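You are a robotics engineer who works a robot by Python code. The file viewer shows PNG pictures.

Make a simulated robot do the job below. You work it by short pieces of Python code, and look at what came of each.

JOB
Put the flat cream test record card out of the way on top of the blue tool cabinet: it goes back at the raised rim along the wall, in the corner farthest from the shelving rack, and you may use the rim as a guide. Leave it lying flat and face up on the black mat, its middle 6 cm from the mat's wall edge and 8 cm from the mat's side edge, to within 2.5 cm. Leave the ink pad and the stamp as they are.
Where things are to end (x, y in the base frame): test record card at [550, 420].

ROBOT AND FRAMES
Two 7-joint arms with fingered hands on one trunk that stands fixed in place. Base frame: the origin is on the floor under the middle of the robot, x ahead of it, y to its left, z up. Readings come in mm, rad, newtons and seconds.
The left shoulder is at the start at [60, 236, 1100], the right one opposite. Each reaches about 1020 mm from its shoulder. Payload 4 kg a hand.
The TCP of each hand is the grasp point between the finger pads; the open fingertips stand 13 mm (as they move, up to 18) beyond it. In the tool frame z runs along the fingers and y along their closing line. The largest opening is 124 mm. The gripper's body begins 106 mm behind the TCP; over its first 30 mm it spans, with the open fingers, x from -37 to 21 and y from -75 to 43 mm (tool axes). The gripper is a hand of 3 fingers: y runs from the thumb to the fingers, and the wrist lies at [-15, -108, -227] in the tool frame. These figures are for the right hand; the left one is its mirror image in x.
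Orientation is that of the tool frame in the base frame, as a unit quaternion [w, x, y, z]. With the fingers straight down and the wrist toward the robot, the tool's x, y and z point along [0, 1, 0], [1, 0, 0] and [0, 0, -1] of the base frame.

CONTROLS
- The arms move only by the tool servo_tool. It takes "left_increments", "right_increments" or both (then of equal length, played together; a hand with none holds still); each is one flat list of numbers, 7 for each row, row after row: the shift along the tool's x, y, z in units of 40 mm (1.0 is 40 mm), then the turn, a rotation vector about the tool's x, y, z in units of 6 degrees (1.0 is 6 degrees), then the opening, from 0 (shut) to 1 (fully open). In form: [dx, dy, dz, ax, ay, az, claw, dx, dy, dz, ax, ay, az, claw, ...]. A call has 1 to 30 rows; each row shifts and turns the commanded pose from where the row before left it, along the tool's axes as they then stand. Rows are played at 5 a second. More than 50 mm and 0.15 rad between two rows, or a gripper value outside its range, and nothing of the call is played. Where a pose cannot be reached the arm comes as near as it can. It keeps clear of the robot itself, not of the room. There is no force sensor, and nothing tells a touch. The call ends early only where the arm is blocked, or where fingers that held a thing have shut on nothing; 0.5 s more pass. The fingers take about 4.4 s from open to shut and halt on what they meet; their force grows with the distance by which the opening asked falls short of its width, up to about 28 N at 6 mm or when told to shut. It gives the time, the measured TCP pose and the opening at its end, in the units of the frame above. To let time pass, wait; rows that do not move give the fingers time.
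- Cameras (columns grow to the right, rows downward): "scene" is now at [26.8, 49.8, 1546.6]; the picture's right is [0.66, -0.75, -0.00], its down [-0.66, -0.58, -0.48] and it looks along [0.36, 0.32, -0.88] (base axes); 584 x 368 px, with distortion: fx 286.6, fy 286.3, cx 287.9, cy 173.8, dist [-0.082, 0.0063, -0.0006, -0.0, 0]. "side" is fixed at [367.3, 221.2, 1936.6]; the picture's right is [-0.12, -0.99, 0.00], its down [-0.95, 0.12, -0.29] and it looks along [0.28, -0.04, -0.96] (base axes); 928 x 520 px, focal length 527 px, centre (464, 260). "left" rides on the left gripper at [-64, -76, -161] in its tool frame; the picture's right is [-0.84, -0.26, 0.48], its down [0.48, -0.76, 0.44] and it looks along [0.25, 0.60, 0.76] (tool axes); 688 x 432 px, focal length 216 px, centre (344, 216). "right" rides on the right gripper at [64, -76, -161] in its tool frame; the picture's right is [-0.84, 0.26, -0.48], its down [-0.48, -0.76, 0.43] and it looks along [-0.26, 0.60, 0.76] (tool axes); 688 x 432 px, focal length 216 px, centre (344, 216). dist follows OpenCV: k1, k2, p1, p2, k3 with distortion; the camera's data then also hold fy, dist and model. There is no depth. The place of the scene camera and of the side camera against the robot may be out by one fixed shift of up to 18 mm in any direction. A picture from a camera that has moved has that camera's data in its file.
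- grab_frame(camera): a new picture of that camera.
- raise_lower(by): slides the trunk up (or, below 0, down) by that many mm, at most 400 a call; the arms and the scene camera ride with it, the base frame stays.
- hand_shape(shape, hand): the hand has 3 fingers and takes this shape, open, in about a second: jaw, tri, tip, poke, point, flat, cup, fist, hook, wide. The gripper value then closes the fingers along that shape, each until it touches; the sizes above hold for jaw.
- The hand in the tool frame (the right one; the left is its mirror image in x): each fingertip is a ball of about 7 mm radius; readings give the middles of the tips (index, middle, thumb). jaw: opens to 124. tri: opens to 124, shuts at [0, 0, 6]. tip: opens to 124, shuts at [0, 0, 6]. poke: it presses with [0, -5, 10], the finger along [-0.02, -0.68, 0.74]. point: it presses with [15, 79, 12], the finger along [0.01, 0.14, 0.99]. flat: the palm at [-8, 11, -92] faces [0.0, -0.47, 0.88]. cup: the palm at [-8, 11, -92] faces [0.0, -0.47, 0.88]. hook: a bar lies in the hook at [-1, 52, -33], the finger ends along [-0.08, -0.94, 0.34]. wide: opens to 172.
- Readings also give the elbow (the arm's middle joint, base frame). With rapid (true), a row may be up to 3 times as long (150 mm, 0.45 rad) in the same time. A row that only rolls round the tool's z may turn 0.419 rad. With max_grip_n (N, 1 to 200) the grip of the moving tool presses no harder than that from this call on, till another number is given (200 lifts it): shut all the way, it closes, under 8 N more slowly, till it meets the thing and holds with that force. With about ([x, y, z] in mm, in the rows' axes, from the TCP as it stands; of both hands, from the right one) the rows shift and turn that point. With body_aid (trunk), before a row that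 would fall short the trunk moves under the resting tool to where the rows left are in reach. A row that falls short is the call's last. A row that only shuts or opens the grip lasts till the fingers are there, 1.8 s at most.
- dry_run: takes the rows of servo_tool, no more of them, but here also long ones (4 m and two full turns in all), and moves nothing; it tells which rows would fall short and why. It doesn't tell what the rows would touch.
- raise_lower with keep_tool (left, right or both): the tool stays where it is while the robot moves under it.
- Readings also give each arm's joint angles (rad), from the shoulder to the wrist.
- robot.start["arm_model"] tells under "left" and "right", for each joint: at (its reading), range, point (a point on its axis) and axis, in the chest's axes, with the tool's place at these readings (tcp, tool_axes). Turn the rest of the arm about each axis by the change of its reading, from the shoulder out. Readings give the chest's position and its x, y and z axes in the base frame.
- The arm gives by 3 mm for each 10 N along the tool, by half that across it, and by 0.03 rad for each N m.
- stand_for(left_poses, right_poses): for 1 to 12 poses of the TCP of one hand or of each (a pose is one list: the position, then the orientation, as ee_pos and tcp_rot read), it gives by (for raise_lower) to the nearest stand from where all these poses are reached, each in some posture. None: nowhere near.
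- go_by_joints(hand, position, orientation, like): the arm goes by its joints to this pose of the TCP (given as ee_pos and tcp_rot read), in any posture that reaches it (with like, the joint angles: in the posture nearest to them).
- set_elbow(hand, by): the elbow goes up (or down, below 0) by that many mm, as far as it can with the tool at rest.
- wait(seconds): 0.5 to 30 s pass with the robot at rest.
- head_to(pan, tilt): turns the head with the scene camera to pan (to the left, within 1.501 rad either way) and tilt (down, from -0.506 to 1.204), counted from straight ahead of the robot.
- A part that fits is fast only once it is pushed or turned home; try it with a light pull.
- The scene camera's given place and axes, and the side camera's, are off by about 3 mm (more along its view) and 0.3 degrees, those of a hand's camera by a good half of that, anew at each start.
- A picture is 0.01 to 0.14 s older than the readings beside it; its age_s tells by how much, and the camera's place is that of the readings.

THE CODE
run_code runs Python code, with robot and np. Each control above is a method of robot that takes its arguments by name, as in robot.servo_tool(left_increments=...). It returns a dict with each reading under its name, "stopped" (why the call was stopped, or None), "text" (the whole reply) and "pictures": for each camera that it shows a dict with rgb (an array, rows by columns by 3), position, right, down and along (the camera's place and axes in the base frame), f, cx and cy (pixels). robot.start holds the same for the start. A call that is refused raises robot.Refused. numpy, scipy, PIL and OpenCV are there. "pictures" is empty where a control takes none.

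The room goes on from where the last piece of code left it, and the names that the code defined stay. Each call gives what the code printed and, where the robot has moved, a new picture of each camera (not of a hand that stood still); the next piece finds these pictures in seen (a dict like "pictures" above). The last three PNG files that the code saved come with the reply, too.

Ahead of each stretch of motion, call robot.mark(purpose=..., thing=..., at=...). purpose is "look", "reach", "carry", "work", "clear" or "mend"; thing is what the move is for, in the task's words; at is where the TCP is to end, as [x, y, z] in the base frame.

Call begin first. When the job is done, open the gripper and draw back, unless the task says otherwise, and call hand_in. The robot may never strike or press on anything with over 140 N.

Request:
begin()

```text
The code runs in /workdir/runs/start0.
t: 0.0
left_ee_pos: [417.9, 431.5, 1134.6]
left_tcp_rot: [0.0, 0.707, 0.708, 0.0]
left_opening: 123.5
left_shape: jaw
left_fingertips: [[-8.1, 69.1, 4.7], [9.1, 68.6, 5.3], [0.3, -68.7, 2.5]]
left_joint angles: [0.257, -0.339, -0.112, 2.203, -0.136, 0.559, -0.403]
left_elbow: [-35.0, 349.0, 1469.6]
right_ee_pos: [604.6, -51.0, 1195.2]
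right_tcp_rot: [0.0, 0.707, 0.707, -0.001]
right_opening: 123.7
right_shape: jaw
right_fingertips: [[8.0, 69.5, 5.1], [-9.5, 69.2, 4.8], [0.0, -69.2, 1.6]]
right_joint angles: [-0.689, 0.312, -0.168, 1.695, -0.742, 0.834, 0.848]
right_elbow: [188.2, -269.5, 1480.5]
trunk travel left (down, up): [-463.0, 127.0]
chest position: [1.2, 0.4, 1100.2]
chest axes: [[1.0, 0.0004, -0.001], [-0.0004, 1.0, -0.0007], [0.001, 0.0007, 1.0]]
head pan, tilt: [0.723, 1.072]
at 0 s; pictures: scene, right, left, side
```

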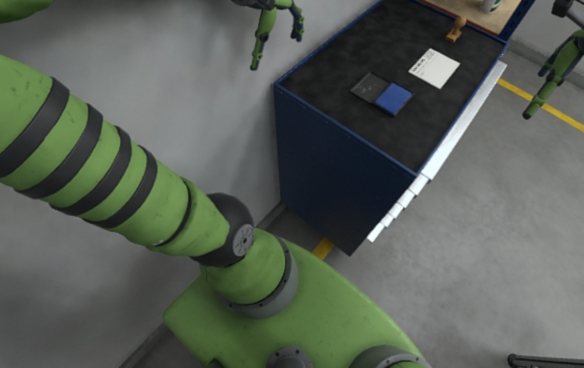

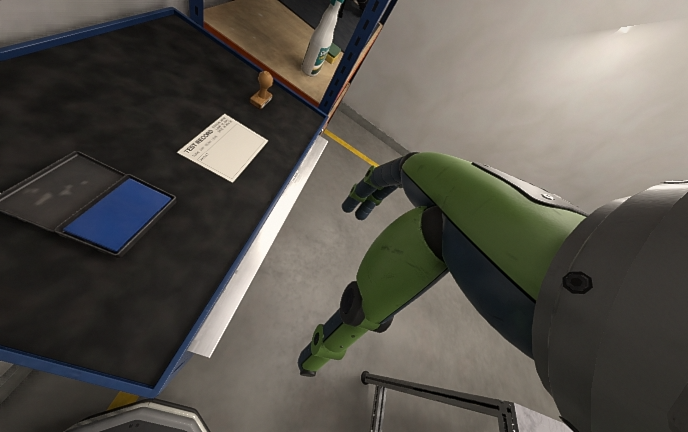

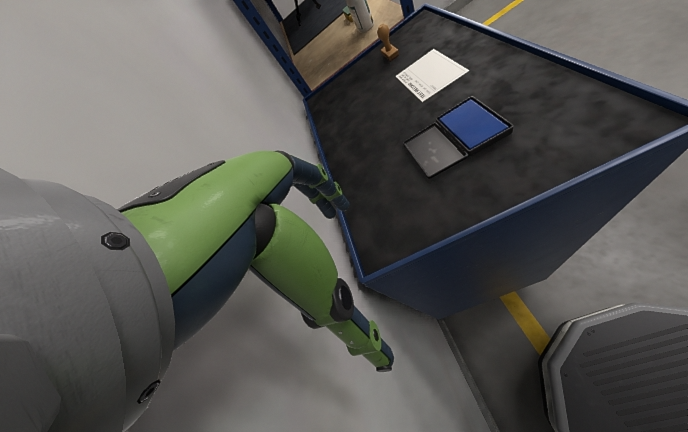

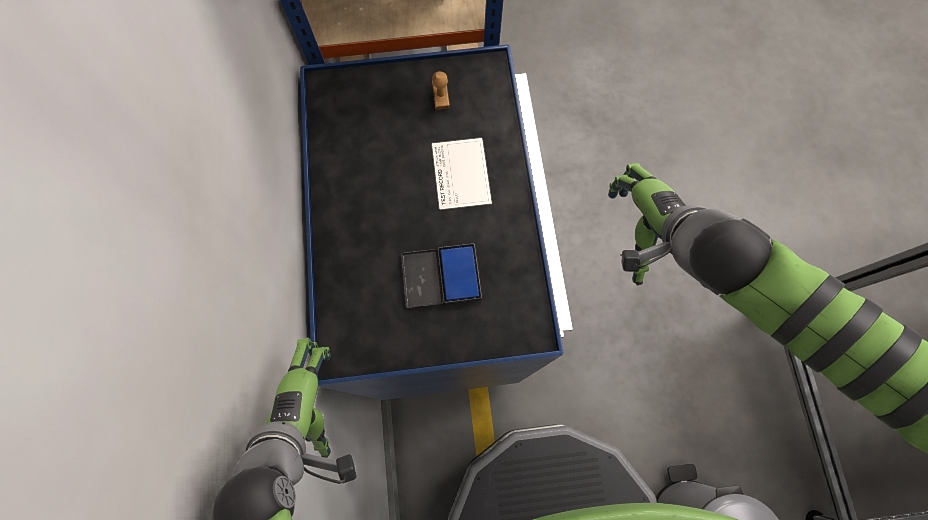

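```python
import numpy as np, cv2
from PIL import Image
S=robot.start
print(S.keys())
for k,p in S['pictures'].items():
    print(k,{a:(b if a!='rgb' else b.shape) for a,b in p.items()})
print(S['arm_model'])
P=S['pictures']
def crop(p,box,s,name):
    im=Image.fromarray(p['rgb']).crop(box)
    im=im.resize((im.width*s,im.height*s),Image.BICUBIC); im.save(name)
crop(P['side'],(280,20,600,410),3,'a.png')
crop(P['left'],(280,0,688,330),3,'b.png')
crop(P['right'],(0,0,380,410),3,'c.png')
```

```text
dict_keys(['stopped', 'text', 't', 'left_ee_pos', 'left_tcp_rot', 'left_opening', 'left_shape', 'left_fingertips', 'left_joint angles', 'left_elbow', 'right_ee_pos', 'right_tcp_rot', 'right_opening', 'right_shape', 'right_fingertips', 'right_joint angles', 'right_elbow', 'trunk travel left (down, up)', 'chest position', 'chest axes', 'head pan, tilt', 'pictures', 'arm_model'])
scene {'position': array([  26.8,   49.8, 1546.6]), 'right': array([ 6.620e-01, -7.495e-01, -2.000e-04]), 'down': array([-0.6585, -0.5815, -0.4777]), 'along': array([ 0.3579,  0.3164, -0.8785]), 'f': 286.6, 'cx': 287.9, 'cy': 173.8, 'fy': 286.3, 'dist': array([-0.082 ,  0.0063, -0.0006, -0.    ,  0.    ]), 'model': 'radial', 'age_s': 0.034, 'rgb': (368, 584, 3)}
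right {'position': array([ 527.8,   14.5, 1359. ]), 'right': array([ 0.2577, -0.8376,  0.4817]), 'down': array([-0.7601, -0.4835, -0.434 ]), 'along': array([ 0.5965, -0.2543, -0.7612]), 'f': 216.4, 'cx': 344.0, 'cy': 216.0, 'age_s': 0.03, 'rgb': (432, 688, 3)}
left {'position': array([ 343.9,  367. , 1295.4]), 'right': array([-0.2568, -0.8376, -0.482 ]), 'down': array([-0.7614,  0.4825, -0.4329]), 'along': array([ 0.5952,  0.2559, -0.7617]), 'f': 216.4, 'cx': 344.0, 'cy': 216.0, 'age_s': 0.02, 'rgb': (432, 688, 3)}
side {'position': array([ 367.3,  221.2, 1936.6]), 'right': array([-0.122 , -0.9925,  0.    ]), 'down': array([-0.9509,  0.1168, -0.2866]), 'along': array([ 0.2845, -0.035 , -0.958 ]), 'f': 527.0, 'cx': 464.0, 'cy': 260.0, 'age_s': 0.112, 'rgb': (520, 928, 3)}
{'left': {'at': [0.25587, -0.33912, -0.11118, 2.20243, -0.13596, 0.55781, -0.40387], 'range': [[-2.25147, 2.25147], [-1.46608, 2.05949], [-2.56563, 2.56563], [0.03491, 2.56563], [-2.86234, 2.86234], [-2.00713, 2.00713], [-3.00197, 3.00197]], 'point': [[59.0, 176.0, -161.2], [58.9, 234.9, 0.5], [20.4, 263.9, 109.6], [-35.0, 348.9, 371.7], [82.1, 391.5, 359.6], [309.3, 444.3, 262.7], [351.5, 444.3, 206.8]], 'axis': [[-0.001, 0.3423, 0.9396], [-0.2527, 0.909, -0.3314], [0.3228, -0.2437, -0.9146], [-0.3523, 0.8659, -0.3551], [-0.8996, -0.2087, 0.3837], [-0.3141, 0.9195, -0.2363], [-0.6026, -0.0008, 0.798]], 'slides': [False, False, False, False, False, False, False], 'tcp': [417.1, 429.4, 36.1], 'tool_axes': [[-0.0005, 1.0, 0.0006], [1.0, 0.0005, 0.001], [0.001, 0.0006, -1.0]]}, 'right': {'at': [-0.68906, 0.31294, -0.16825, 1.69384, -0.74176, 0.83427, 0.84893], 'range': [[-2.25147, 2.25147], [-1.46608, 2.05949], [-2.56563, 2.56563], [0.03491, 2.56563], [-2.86234, 2.86234], [-2.00713, 2.00713], [-3.00197, 3.00197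]], 'point': [[59.0, -177.2, -161.4], [58.9, -236.3, 0.2], [87.1, -253.4, 114.8], [185.5, -271.9, 377.4], [293.3, -208.7, 385.7], [494.2, -68.2, 324.9], [536.3, -68.1, 269.0]], 'axis': [[0.001, 0.3435, -0.9392], [-0.6361, 0.7248, 0.2645], [0.2366, -0.143, 0.961], [-0.5041, 0.8275, 0.2473], [0.7953, 0.5564, -0.2407], [-0.5992, 0.661, -0.4518], [0.6026, 0.0008, -0.7981]], 'slides': [False, False, False, False, False, False, False], 'tcp': [602.0, -52.9, 98.3], 'tool_axes': [[-0.0003, 1.0, 0.0007], [1.0, 0.0003, 0.001], [0.001, 0.0007, -1.0]]}}
at 0 s; pictures: a.png, b.png, c.png
```

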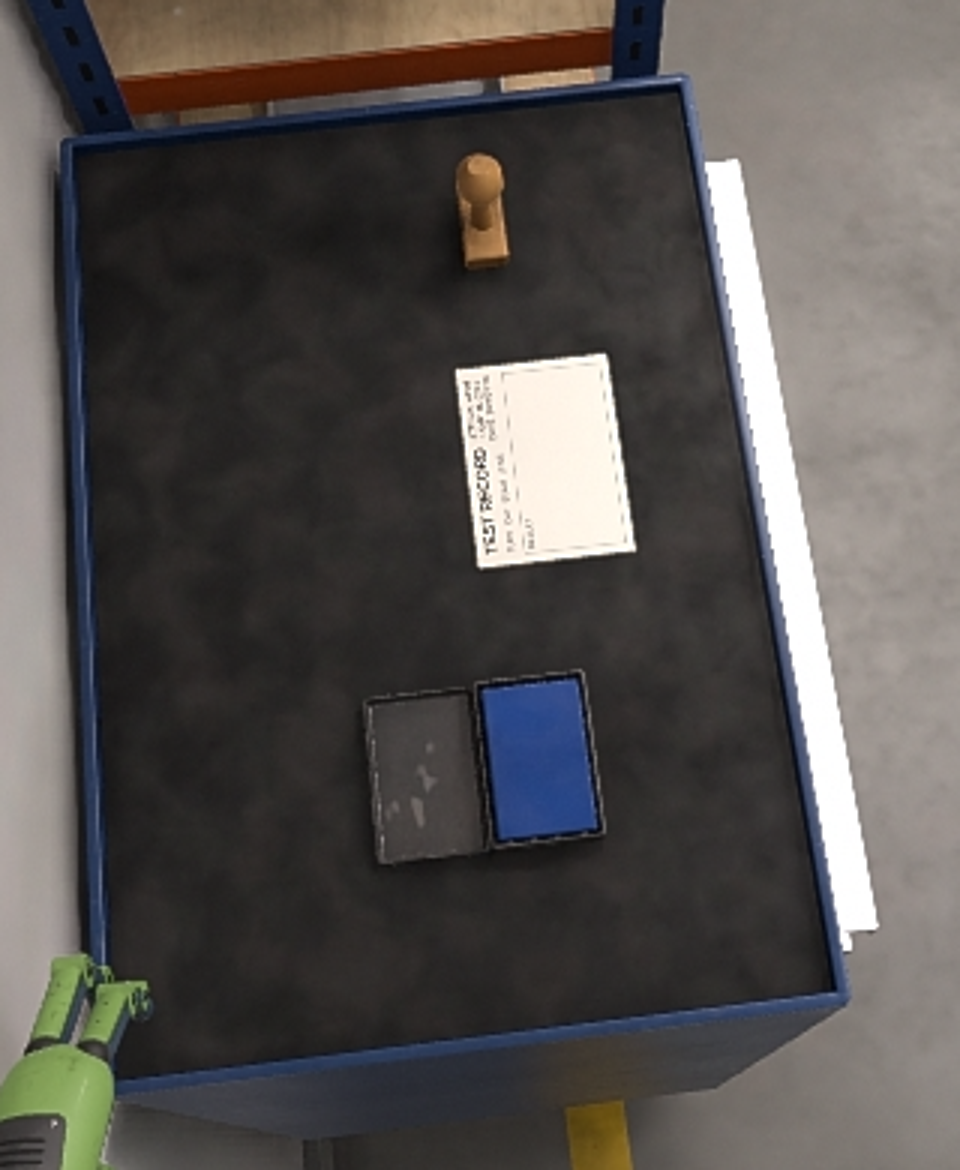

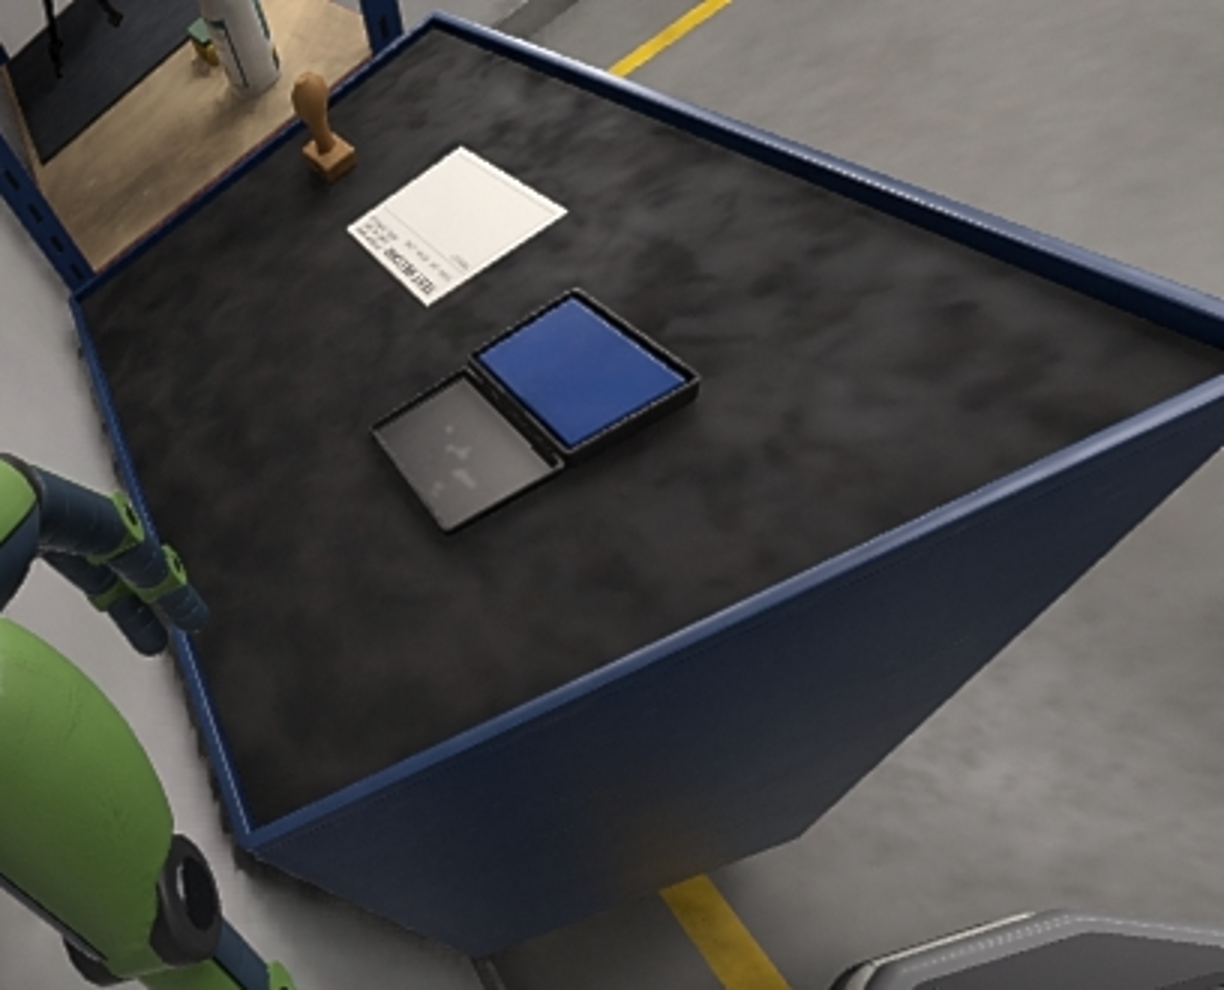

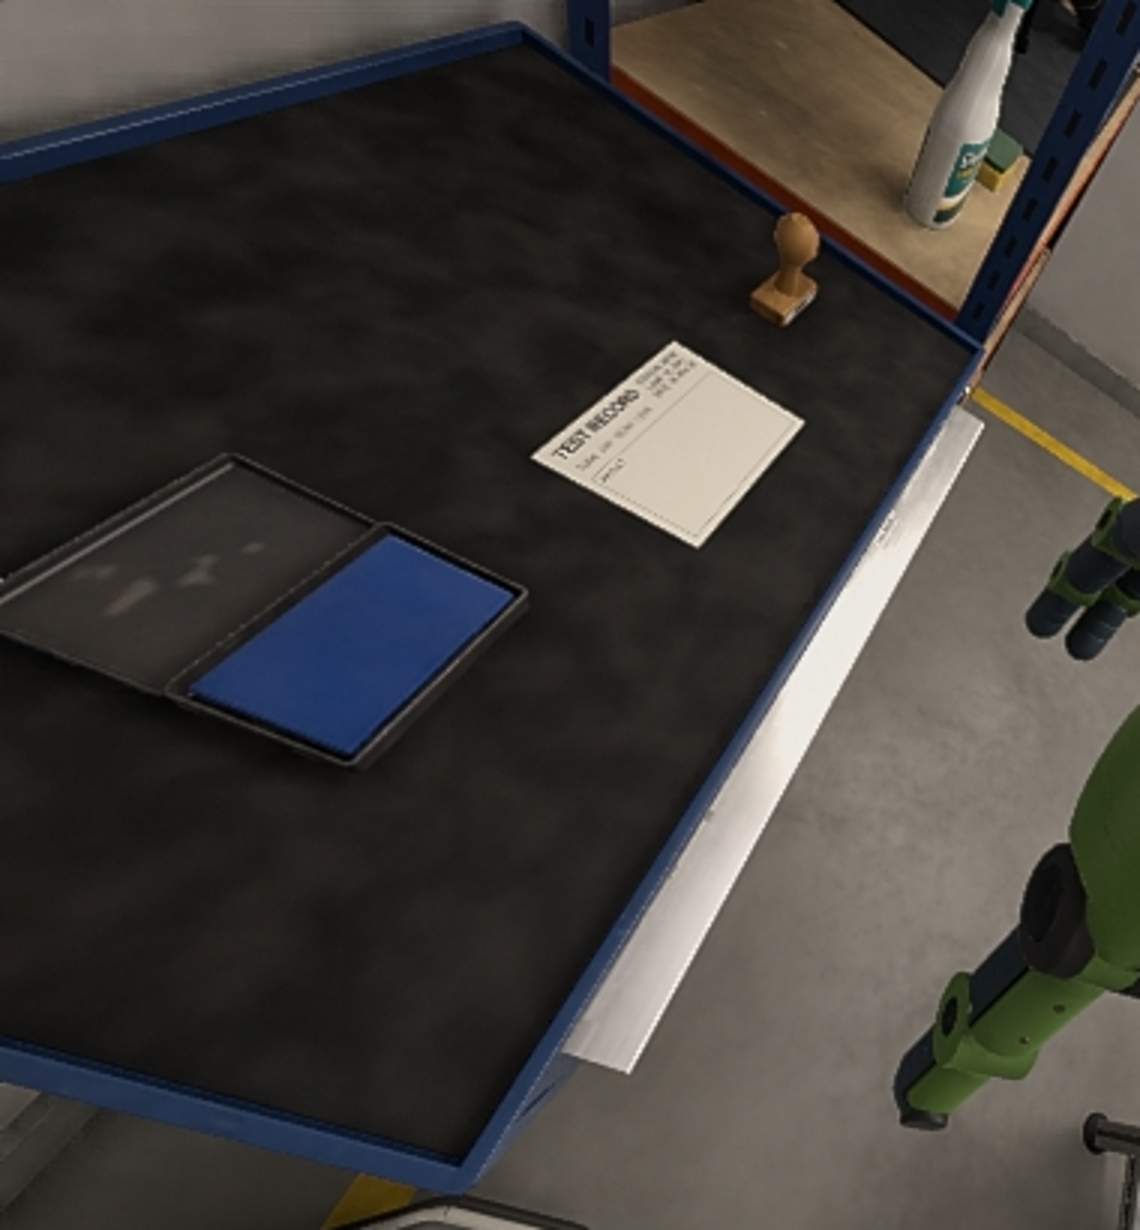

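```python
from scipy.spatial.transform import Rotation as Rot
from scipy.optimize import least_squares
from scipy import ndimage as ndi
def ray(p,uv):
    u,v=uv
    if 'dist' in p:
        K=np.array([[p['f'],0,p['cx']],[0,p['fy'],p['cy']],[0,0,1]])
        x,y=cv2.undistortPoints(np.array([[[u,v]]],float),K,np.array(p['dist'],float))[0,0]
    else:
        x=(u-p['cx'])/p['f']; y=(v-p['cy'])/p['f']
    d=x*p['right']+y*p['down']+p['along']
    return p['position'],d/np.linalg.norm(d)
def proj(p,X):
    d=np.array(X,float)-p['position']
    z=d@p['along']; x=d@p['right']/z; y=d@p['down']/z
    if 'dist' in p:
        k1,k2,p1,p2,k3=p['dist']; r2=x*x+y*y; s=1+k1*r2+k2*r2*r2+k3*r2**3
        x,y=x*s+2*p1*x*y+p2*(r2+2*x*x), y*s+p1*(r2+2*y*y)+2*p2*x*y
        return np.array([p['cx']+p['f']*x,p['cy']+p['fy']*y])
    return np.array([p['cx']+p['f']*x,p['cy']+p['f']*y])
def onz(p,uv,z):
    o,d=ray(p,uv); return o+d*(z-o[2])/d[2]
def tri(obs):
    A=np.zeros((3,3));b=np.zeros(3)
    for p,uv in obs:
        o,d=ray(p,uv); M=np.eye(3)-np.outer(d,d); A+=M;b+=M@o
    X=np.linalg.solve(A,b)
    return X,[np.round(proj(p,X)-uv,1) for p,uv in obs]
def refine_quad(p,c,w=3.0):
    # c: rough corners (pixel-index coords); returns coords with pixel centre at +0.5
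    g=p['rgb'].astype(float).mean(2); c=np.array(c,float)
    for it in range(3):
        L=[]
        for i in range(4):
            a,b=c[i],c[(i+1)%4]; t=(b-a)/np.linalg.norm(b-a); n=np.array([t[1],-t[0]])
            if n@(a-c.mean(0))<0:n=-n
            pts=[]
            for s in np.linspace(.12,.88,30):
                q=a+(b-a)*s; ss=np.linspace(w,-w,61)
                val=ndi.map_coordinates(g,[q[1]+ss*n[1],q[0]+ss*n[0]],order=1)
                th=(val[:6].mean()+val.max())/2; k=np.argmax(val>th)
                if k==0: continue
                f=(th-val[k-1])/(val[k]-val[k-1]); pts.append(q+n*(ss[k-1]+f*(ss[k]-ss[k-1])))
            vx,vy,x0,y0=cv2.fitLine(np.array(pts,np.float32),cv2.DIST_HUBER,0,.01,.01).ravel()
            L.append(np.cross([x0,y0,1],[x0+vx*20,y0+vy*20,1]))
        c=np.array([(lambda h:h[:2]/h[2])(np.cross(L[i-1],L[i])) for i in range(4)])
    return c+0.5
# order: far-left(wall), far-right, near-right, near-left
rough={'side':[(432,143),(482.5,138),(492,204),(439.5,209.5)],
'left':[(280+347/3,228/3),(280+461/3,146/3),(280+568/3,211/3),(280+427/3,306/3)],
'right':[(675/3,340/3),(805/3,422/3),(697/3,548/3),(530/3,457/3)],
'scene':[(429,48),(460,63),(439,89),(409,71)]}
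Q={k:refine_quad(P[k],np.array(v)-.5) for k,v in rough.items()}
print(Q)
for cams in (['left','right'],['left','right','side'],['side','scene'],['left','right','side','scene']):
    print(cams)
    C=[]
    for i in range(4):
        X,e=tri([(P[k],Q[k][i]) for k in cams]); print(X.round(1),e); C.append(X)
    C=np.array(C); print(C.mean(0),[np.linalg.norm(C[i]-C[i-1]).round(1) for i in range(4)])
```

```text
{'side': array([[431.82841148, 143.32789195],
       [482.28885236, 137.81258621],
       [491.99915519, 203.51448937],
       [439.44695768, 209.57783192]]), 'left': array([[395.28345633,  76.26125823],
       [433.73114356,  48.76824162],
       [469.73856288,  70.51875512],
       [422.37883216, 102.06881149]]), 'right': array([[224.70149012, 113.59452217],
       [268.49243655, 140.76723832],
       [232.86943994, 182.7187165 ],
       [176.77061792, 152.47966526]]), 'scene': array([[430.13689933,  47.92788914],
       [460.40110664,  63.6985088 ],
       [440.17726663,  89.16411243],
       [408.07621759,  71.49301947]])}
['left', 'right']
[920.4 224.8 961.4] [array([-0.4, -0.3]), array([0. , 0.5])]
[920.6 119.2 960.9] [array([-0.4, -0.3]), array([-0. ,  0.5])]
[772.3 119.6 960.8] [array([-0.5, -0.2]), array([-0. ,  0.5])]
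[771.8 225.  961.2] [array([-0.5, -0.3]), array([0. , 0.7])]
[846.29320507 172.14400003 961.08564583] [np.float64(148.7), np.float64(105.6), np.float64(148.3), np.float64(105.4)]
['left', 'right', 'side']
[916.  223.2 963.7] [array([ 0.6, -0.8]), array([-0.4,  1.1]), array([-1.2, -0.9])]
[916.4 118.2 963. ] [array([ 0.7, -0.9]), array([-0.3,  1.1]), array([-1.3, -0.9])]
[769.2 118.5 962.6] [array([ 0.9, -0.9]), array([-0.3,  1.4]), array([-1.5, -1.2])]
[768.6 223.5 963.1] [array([ 0.6, -0.8]), array([-0.5,  1.5]), array([-1.3, -1.1])]
[842.59377223 170.86240566 963.09256903] [np.float64(147.4), np.float64(105.0), np.float64(147.2), np.float64(105.0)]
['side', 'scene']
[915.5 222.2 959.6] [array([-0.6,  0.3]), array([0.4, 0.1])]
[916.1 116.2 959. ] [array([-0.4,  0.1]), array([0.3, 0. ])]
[768.5 115.8 956.9] [array([-0.2,  0.1]), array([0.2, 0. ])]
[768.2 222.3 956.9] [array([-0.5,  0.2]), array([0.4, 0.1])]
[842.08638109 169.13128751 958.07958208] [np.float64(147.4), np.float64(106.1), np.float64(147.6), np.float64(106.5)]
['left', 'right', 'side', 'scene']
[916.7 223.4 961.7] [array([ 0.7, -0.2]), array([-0.4,  1.6]), array([-1.3, -0.7]), array([ 0.5, -0.8])]
[917.5 117.8 960.7] [array([ 0.8, -0.2]), array([-0.1,  1.6]), array([-1.2, -0.8]), array([ 0.3, -0.9])]
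[770.3 117.7 959.2] [array([1. , 0.3]), array([0.3, 2.2]), array([-1.3, -1.1]), array([ 0.2, -1.2])]
[769.4 223.6 960. ] [array([0.7, 0.3]), array([-0.1,  2.4]), array([-1.3, -0.9]), array([ 0.6, -1.1])]
[843.47365422 170.6168398  960.39511511] [np.float64(147.3), np.float64(105.6), np.float64(147.2), np.float64(105.9)]
at 0 s; pictures: none, as the robot has not moved
```

```python
def projN(p,X):
    d=X-p['position']; z=d@p['along']; x=d@p['right']/z; y=d@p['down']/z
    if 'dist' in p:
        k1,k2,p1,p2,k3=p['dist']; r2=x*x+y*y; s=1+k1*r2+k2*r2*r2+k3*r2**3
        x,y=x*s+2*p1*x*y+p2*(r2+2*x*x), y*s+p1*(r2+2*y*y)+2*p2*x*y
        return p['cx']+p['f']*x,p['cy']+p['fy']*y
    return p['cx']+p['f']*x,p['cy']+p['f']*y
def ortho(p,z,name,xr=(430,1170),yr=(0,560),s=1.5,grid=50):
    xs=xr[1]-(np.arange(int((xr[1]-xr[0])*s))+.5)/s; ys=yr[1]-(np.arange(int((yr[1]-yr[0])*s))+.5)/s
    X=np.stack(np.broadcast_arrays(xs[:,None],ys[None,:],float(z)),-1)
    u,v=projN(p,X)
    im=cv2.remap(p['rgb'],(u-.5).astype(np.float32),(v-.5).astype(np.float32),cv2.INTER_CUBIC)
    im=(255*(im/255.)**.7).astype(np.uint8)
    ov=im.copy()
    for x in range(int(np.ceil(xr[0]/grid))*grid,xr[1],grid):
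        r=int((xr[1]-x)*s); cv2.line(ov,(0,r),(im.shape[1],r),(0,255,255),1); cv2.putText(im,str(x),(2,r-2),0,.4,(255,255,0),1);cv2.putText(ov,str(x),(2,r-2),0,.4,(255,255,0),1)
    for y in range(int(np.ceil(yr[0]/grid))*grid,yr[1],grid):
        c=int((yr[1]-y)*s); cv2.line(ov,(c,0),(c,im.shape[0]),(0,255,255),1); cv2.putText(im,str(y),(c+2,12),0,.4,(255,255,0),1);cv2.putText(ov,str(y),(c+2,12),0,.4,(255,255,0),1)
    im=cv2.addWeighted(im,.75,ov,.25,0)
    Image.fromarray(im).save(name)
ortho(P['side'],961,'a.png');ortho(P['left'],961,'b.png');ortho(P['right'],961,'c.png')
```

```text
at 0 s; pictures: a.png, b.png, c.png
```

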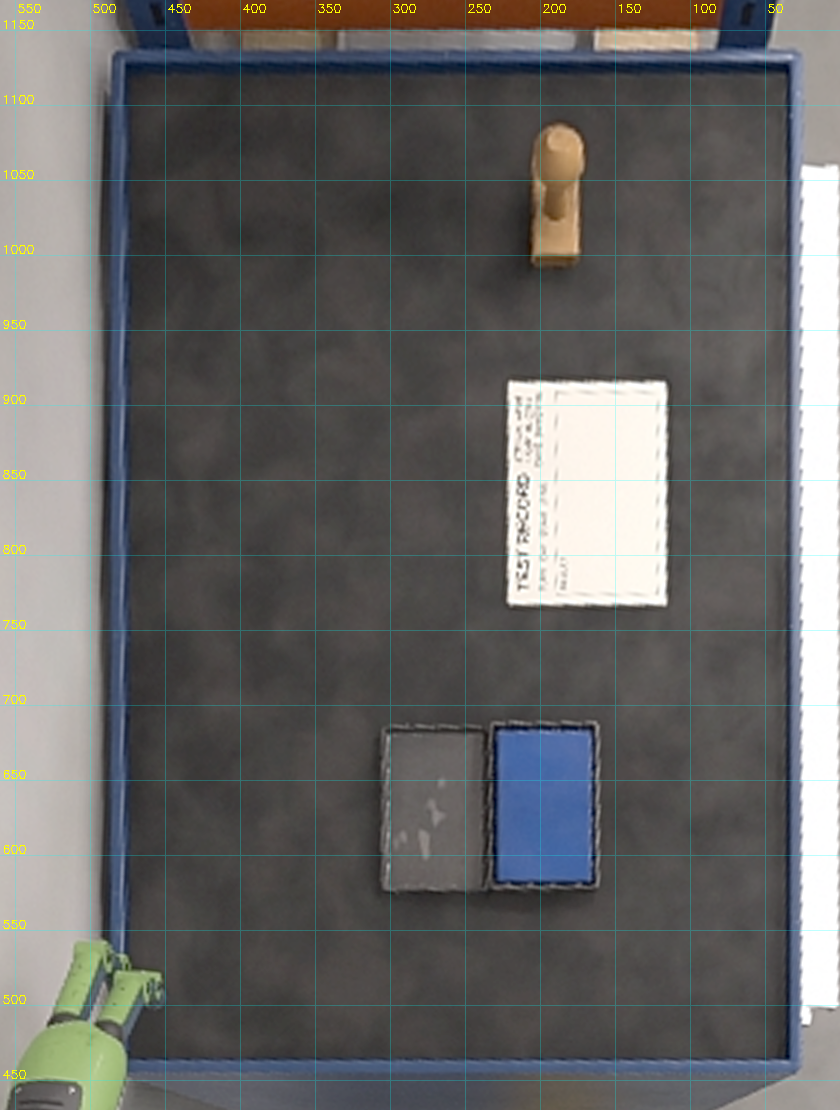

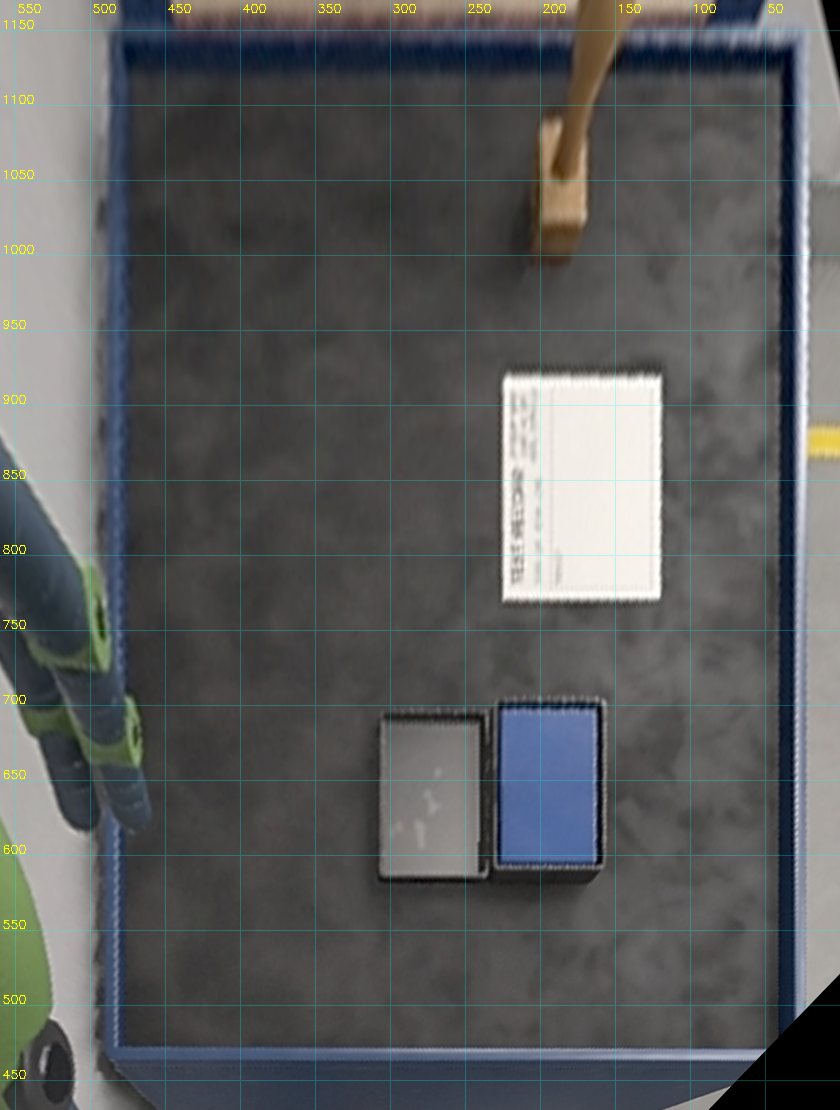

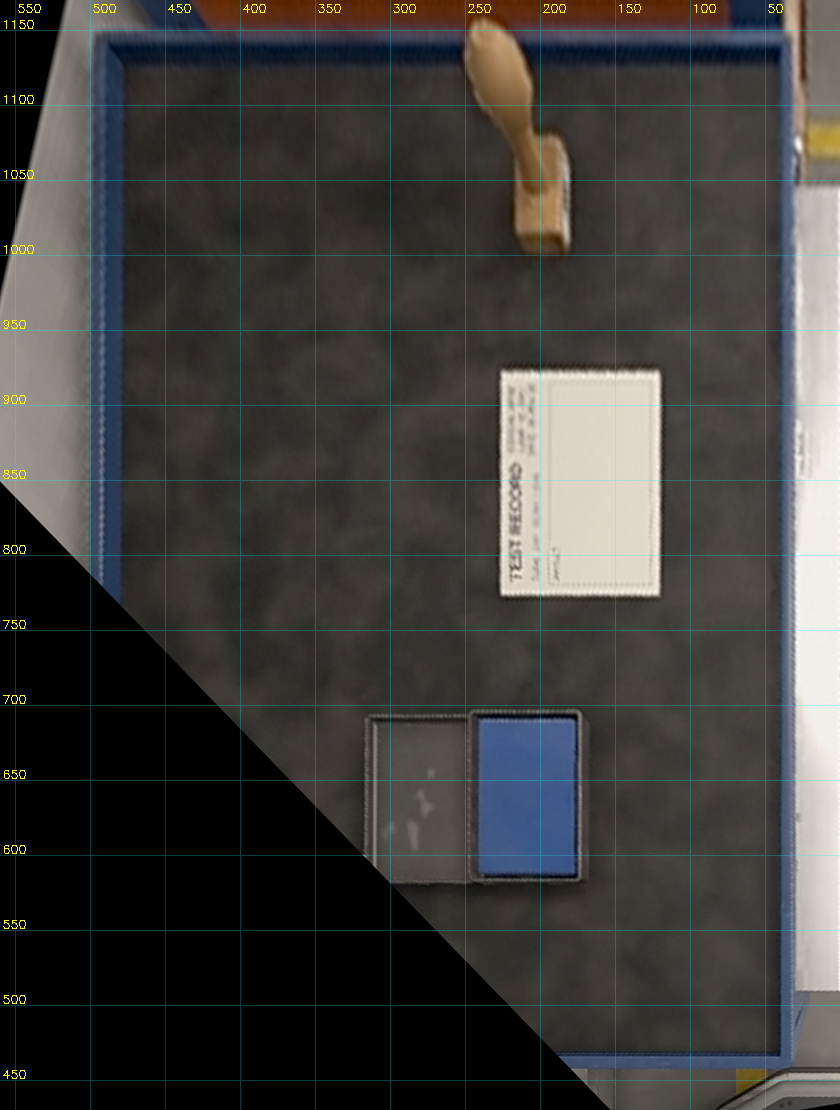

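```python
for uv in [(397,410),(398,500),(383,410),(386,500)]: print(onz(P['side'],uv,0).round(), onz(P['side'],uv,100).round())
def qR(q): return Rot.from_quat([q[1],q[2],q[3],q[0]])
Rdown=Rot.from_matrix(np.array([[0,1,0],[1,0,0],[0,0,-1]]).T)
def rows_from(p,R,poses):
    out=[]
    for p2,R2,g in poses:
        out+=list(R.inv().apply(np.array(p2,float)-p)/40)+list(np.degrees((R.inv()*R2).as_rotvec())/6)+[float(g)]
        p,R=np.array(p2,float),R2
    return [float(x) for x in out]
p0=np.array(S['left_ee_pos']);R0=qR(S['left_tcp_rot'])
way=[([846,172,1000],Rdown,.6),([846,172,976],Rdown,.6),([835,415,976],Rdown,.6),([550,418,976],Rdown,.6)]
for n in (1,3,4):
    r=robot.dry_run(left_increments=rows_from(p0,R0,way[:n])); print(r['text'])
```

```text
[422. 453.   0.] [419. 441. 100.]
[130. 475.   0.] [142. 462. 100.]
[428. 502.   0.] [425. 488. 100.]
[135. 515.   0.] [147. 500. 100.]
every row is in reach
left fingertips at the last pose, as now bent (base frame): [[915.0, 162.0, 995.0], [915.0, 179.0, 995.0], [777.0, 170.0, 998.0]]
every row is in reach
left fingertips at the last pose, as now bent (base frame): [[904.0, 405.0, 971.0], [904.0, 422.0, 971.0], [766.0, 413.0, 974.0]]
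every row is in reach
left fingertips at the last pose, as now bent (base frame): [[619.0, 408.0, 971.0], [619.0, 425.0, 971.0], [481.0, 417.0, 974.0]]
at 0 s; pictures: scene, side
```

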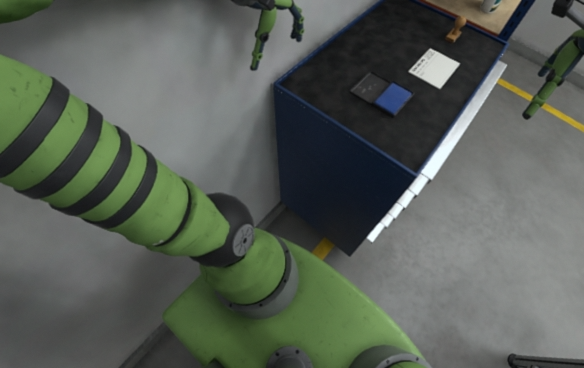

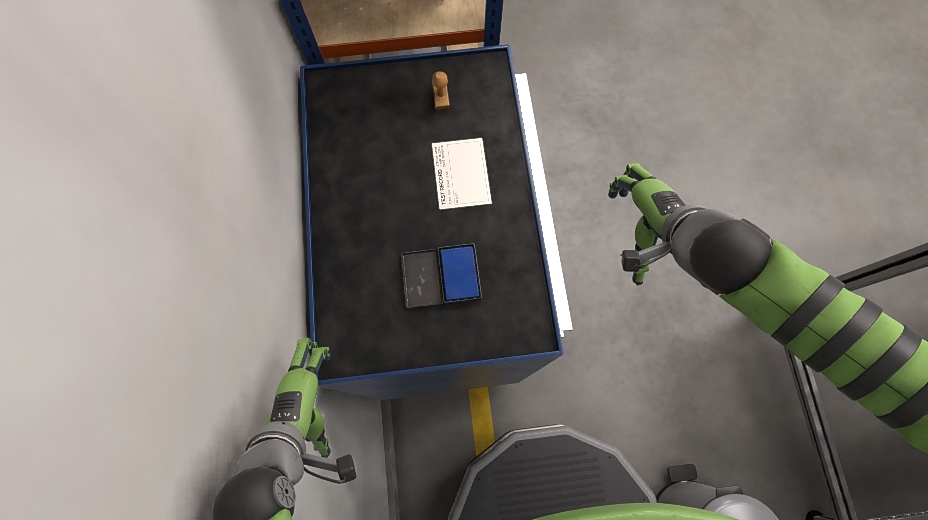

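```python
Rw=Rot.from_euler('z',12,degrees=True)*Rdown
def prof(n,ramp=3):
    v=np.array([min(1,(i+1)/(ramp+1),(n-i)/(ramp+1)) for i in range(n)]); return np.cumsum(v)/v.sum()
def slerp(Ra,Rb,s): return Ra*Rot.from_rotvec((Ra.inv()*Rb).as_rotvec()*s)
def show(r):
    print('stopped',r['stopped'])
    for k in ['t','left_ee_pos','left_tcp_rot','left_opening','left_fingertips','left_elbow','left_joint angles','chest position']: print(k,r[k])
    R=qR(r['left_tcp_rot']); print('tips base',(R.apply(r['left_fingertips'])+r['left_ee_pos']).round(1).tolist())
    print('err vs cmd',(np.array(r['left_ee_pos'])-cp).round(1),np.degrees((R*cR.inv()).as_rotvec()).round(2))
goal=np.array([845,170,1003.])
poses=[]
for s in prof(16):
    p=p0+(goal-p0)*s; p[2]=p0[2]+(goal[2]-p0[2])*s**1.6
    poses.append((p,slerp(R0,Rw,s),1-.45*min(1,s*1.2)))
rows=rows_from(p0,R0,poses)
d=robot.dry_run(left_increments=rows);print(d['text'])
if 'every row is in reach' in d['text']:
    robot.mark(purpose='reach',thing='test record card',at=goal.tolist())
    r=robot.servo_tool(left_increments=rows); cp,cR=goal.copy(),Rw; G=.55
    show(r)
```

```text
every row is in reach
left fingertips at the last pose, as now bent (base frame): [[914.0, 175.0, 998.0], [911.0, 191.0, 998.0], [778.0, 154.0, 1001.0]]
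stopped None
t 4.8
left_ee_pos [845.7, 168.5, 1004.4]
left_tcp_rot [-0.001, 0.63, 0.777, -0.001]
left_opening 68.3
left_fingertips [[-8.4, 40.9, 5.4], [8.9, 41.5, 5.1], [-0.3, -42.8, 6.4]]
left_elbow [392.2, 287.9, 1312.6]
left_joint angles [-0.052, 0.89, 0.225, 1.127, -1.061, 0.777, 0.895]
chest position [2.6, -0.8, 1098.7]
tips base [[887.4, 168.7, 998.9], [884.4, 185.8, 999.2], [803.9, 159.4, 998.1]]
err vs cmd [ 0.7 -1.5  1.4] [-0.02  0.16 -0.07]
at 5 s; pictures: scene, left, side
```

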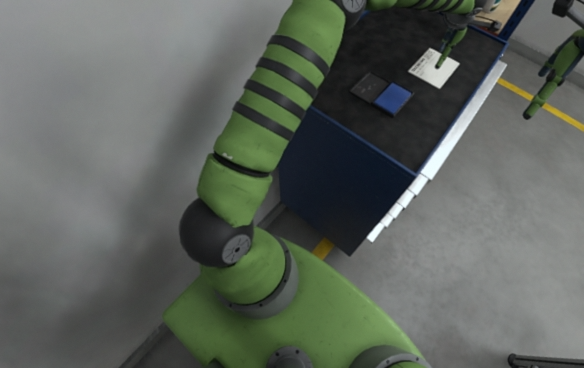

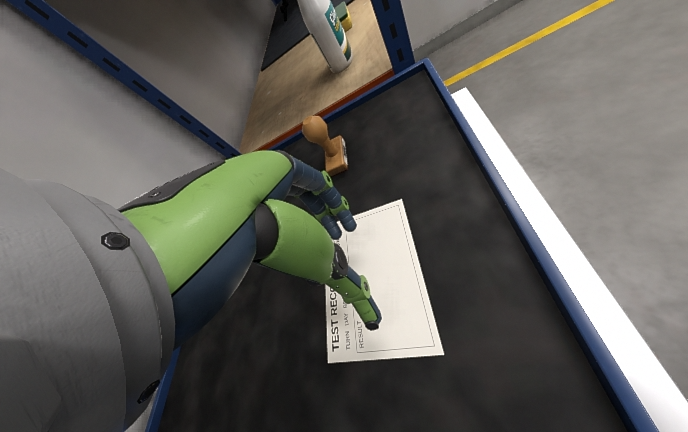

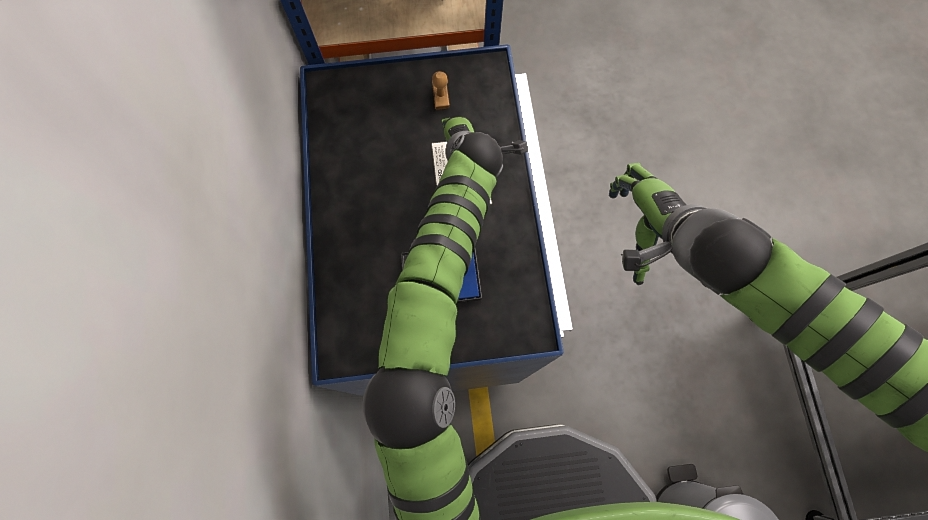

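```python
L1=seen['left']
crop(L1,(300,170,470,380),5,'a.png')
g=cv2.cvtColor(L1['rgb'],cv2.COLOR_RGB2GRAY)
c=np.array([[401.5,199],[443,354],[328,362]],np.float32).reshape(-1,1,2)
c=cv2.cornerSubPix(g,c,(5,5),(-1,-1),(3,50,.001)).reshape(-1,2)+.5
print(c)
for i,uv in zip((1,2,3),c):
    print(tri([(L1,uv),(P['left'],Q['left'][i]),(P['right'],Q['right'][i])]))
for z in (957,959,961,963):
    X=[onz(L1,uv,z) for uv in c]; print(z,np.round(X,1).tolist(),np.linalg.norm(X[0]-X[1]).round(1),np.linalg.norm(X[2]-X[1]).round(1))
```

```text
[[401.7771  198.69127]
 [444.51718 354.96008]
 [327.8307  363.3003 ]]
(array([923.56080507, 118.4188508 , 959.37364601]), [array([-0.4,  1.4]), array([-0.6, -0.2]), array([0.7, 0.4])])
(array([775.39002909, 118.90136966, 958.1013939 ]), [array([-0.2,  2.2]), array([-1. ,  0.2]), array([1.1, 0.4])])
(array([775.49317983, 225.00039635, 957.89683247]), [array([-0.6,  2.2]), array([-1. ,  0.2]), array([1.7, 0.7])])
957 [[926.8, 117.9, 957.0], [776.7, 118.4, 957.0], [777.1, 224.8, 957.0]] 150.0 106.3
959 [[925.4, 117.6, 959.0], [776.8, 118.2, 959.0], [777.2, 223.5, 959.0]] 148.6 105.3
961 [[924.1, 117.4, 961.0], [776.9, 117.9, 961.0], [777.3, 222.2, 961.0]] 147.2 104.3
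963 [[922.7, 117.1, 963.0], [777.0, 117.6, 963.0], [777.4, 220.9, 963.0]] 145.8 103.3
at 5 s; pictures: a.png
```

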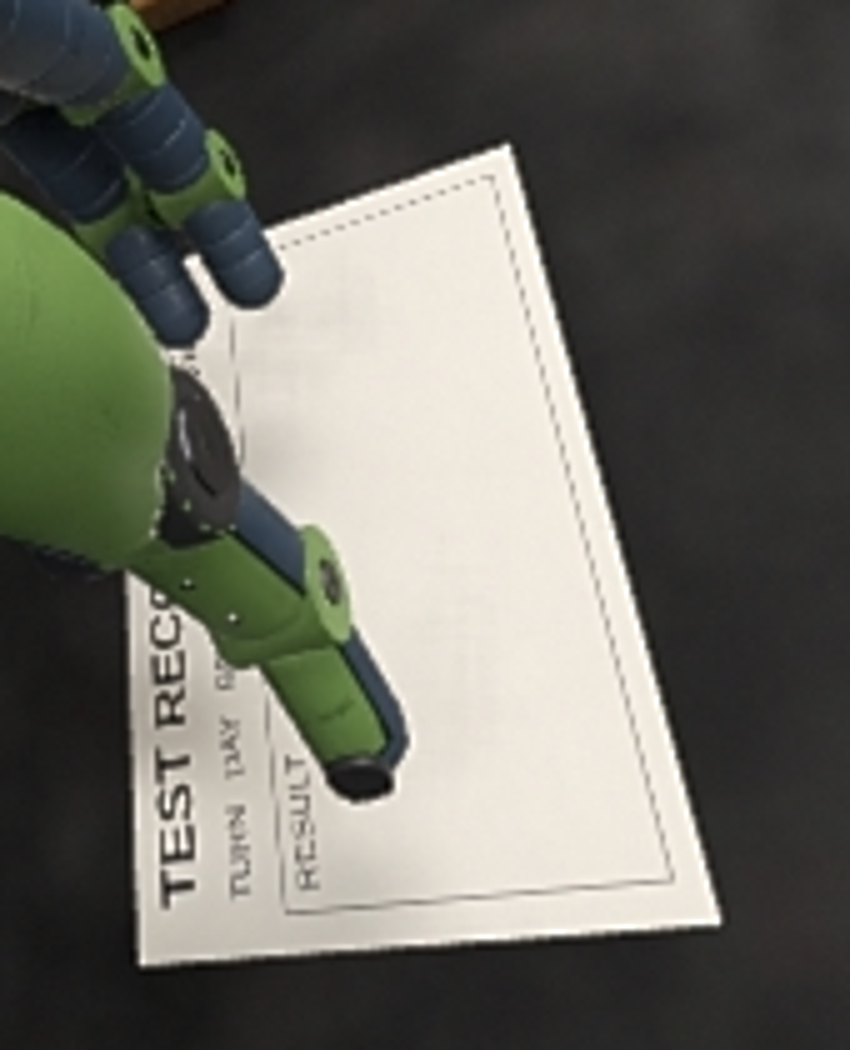

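```python
def go(pts,Rs=None,g=None):
    global cp,cR,G
    poses=[(np.array(p,float),cR if Rs is None else Rs[i],G if g is None else g[i]) for i,p in enumerate(pts)]
    r=robot.servo_tool(left_increments=rows_from(cp,cR,poses)); cp,cR,G=poses[-1]; show(r); return r
goal=cp+np.array([3,0,-34.5])
robot.mark(purpose='reach',thing='test record card',at=goal.tolist())
r=go([cp+(goal-cp)*s for s in (.25,.55,.78,.9,.96,1)])
```

```text
stopped None
t 6.2
left_ee_pos [849.7, 167.9, 972.2]
left_tcp_rot [0.002, 0.631, 0.776, 0.002]
left_opening 68.4
left_fingertips [[-8.6, 40.9, 3.8], [9.1, 41.2, 3.8], [0.6, -43.1, 6.2]]
left_elbow [401.9, 286.5, 1303.3]
left_joint angles [-0.052, 0.925, 0.19, 1.147, -1.089, 0.717, 0.942]
chest position [1.7, -0.5, 1099.0]
tips base [[891.5, 167.8, 968.6], [888.2, 185.2, 968.6], [807.4, 159.7, 965.8]]
err vs cmd [ 1.7 -2.1  3.7] [ 0.03 -0.32 -0.23]
at 6 s; pictures: scene, left, side
```

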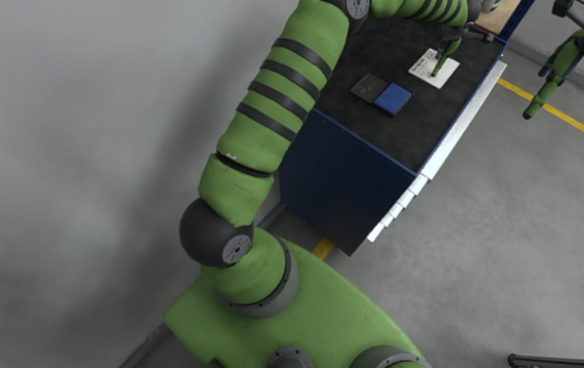

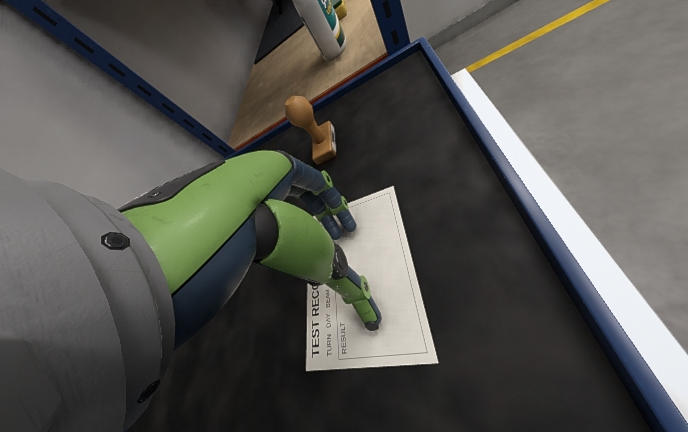

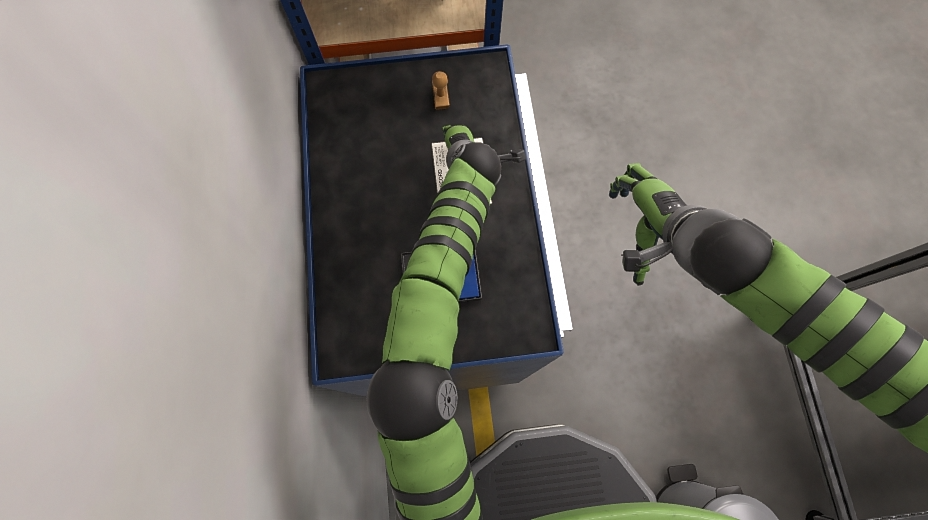

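```python
def card_from_left(p,guess,z=959.5):
    g=cv2.cvtColor(p['rgb'],cv2.COLOR_RGB2GRAY)
    c=np.array(guess,np.float32).reshape(-1,1,2)
    c=cv2.cornerSubPix(g,c,(7,7),(-1,-1),(3,50,.001)).reshape(-1,2)+.5
    X=np.array([onz(p,uv,z) for uv in c]); d=X[0]-X[1]
    print('px',c.round(1).tolist(),'\ncorners',X.round(1).tolist(),'\nmid',((X[0]+X[2])/2).round(1),'yaw',np.degrees(np.arctan2(d[1],d[0])).round(1),'size',np.linalg.norm(d).round(1),np.linalg.norm(X[2]-X[1]).round(1))
    return c-.5
gs=card_from_left(seen['left'],[[394,186],[438,363],[305,371]])
goal=np.array([838,260,cp[2]])
robot.mark(purpose='carry',thing='test record card',at=goal.tolist())
r=go([cp+(goal-cp)*s for s in prof(8,2)])
gs=card_from_left(robot.grab_frame(camera='left')['pictures']['left'],gs)
```

```text
px [[393.29998779296875, 185.8000030517578], [438.79998779296875, 363.1000061035156], [305.79998779296875, 371.20001220703125]] 
corners [[923.0, 117.9, 959.5], [775.5, 118.1, 959.5], [775.5, 223.2, 959.5]] 
mid [849.3 170.5 959.5] yaw -0.1 size 147.5 105.2
stopped None
t 8.1
left_ee_pos [839.2, 256.3, 972.9]
left_tcp_rot [0.004, 0.631, 0.776, 0.002]
left_opening 68.0
left_fingertips [[-8.3, 41.3, 5.0], [9.0, 42.1, 4.8], [-0.2, -42.3, 6.2]]
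left_elbow [384.6, 333.1, 1316.9]
left_joint angles [0.077, 0.841, 0.194, 1.223, -1.047, 0.634, 0.831]
chest position [1.6, -0.5, 1098.8]
tips base [[881.4, 256.6, 968.3], [878.6, 273.7, 968.4], [797.9, 247.5, 966.4]]
err vs cmd [ 1.2 -3.7  4.4] [-0.11 -0.5  -0.23]
px [[393.29998779296875, 185.8000030517578], [438.0, 367.1000061035156], [305.79998779296875, 371.20001220703125]] 
corners [[914.4, 204.8, 959.5], [765.8, 206.4, 959.5], [768.0, 309.4, 959.5]] 
mid [841.2 257.1 959.5] yaw -0.6 size 148.7 103.0
at 8 s; pictures: scene, left, side
```

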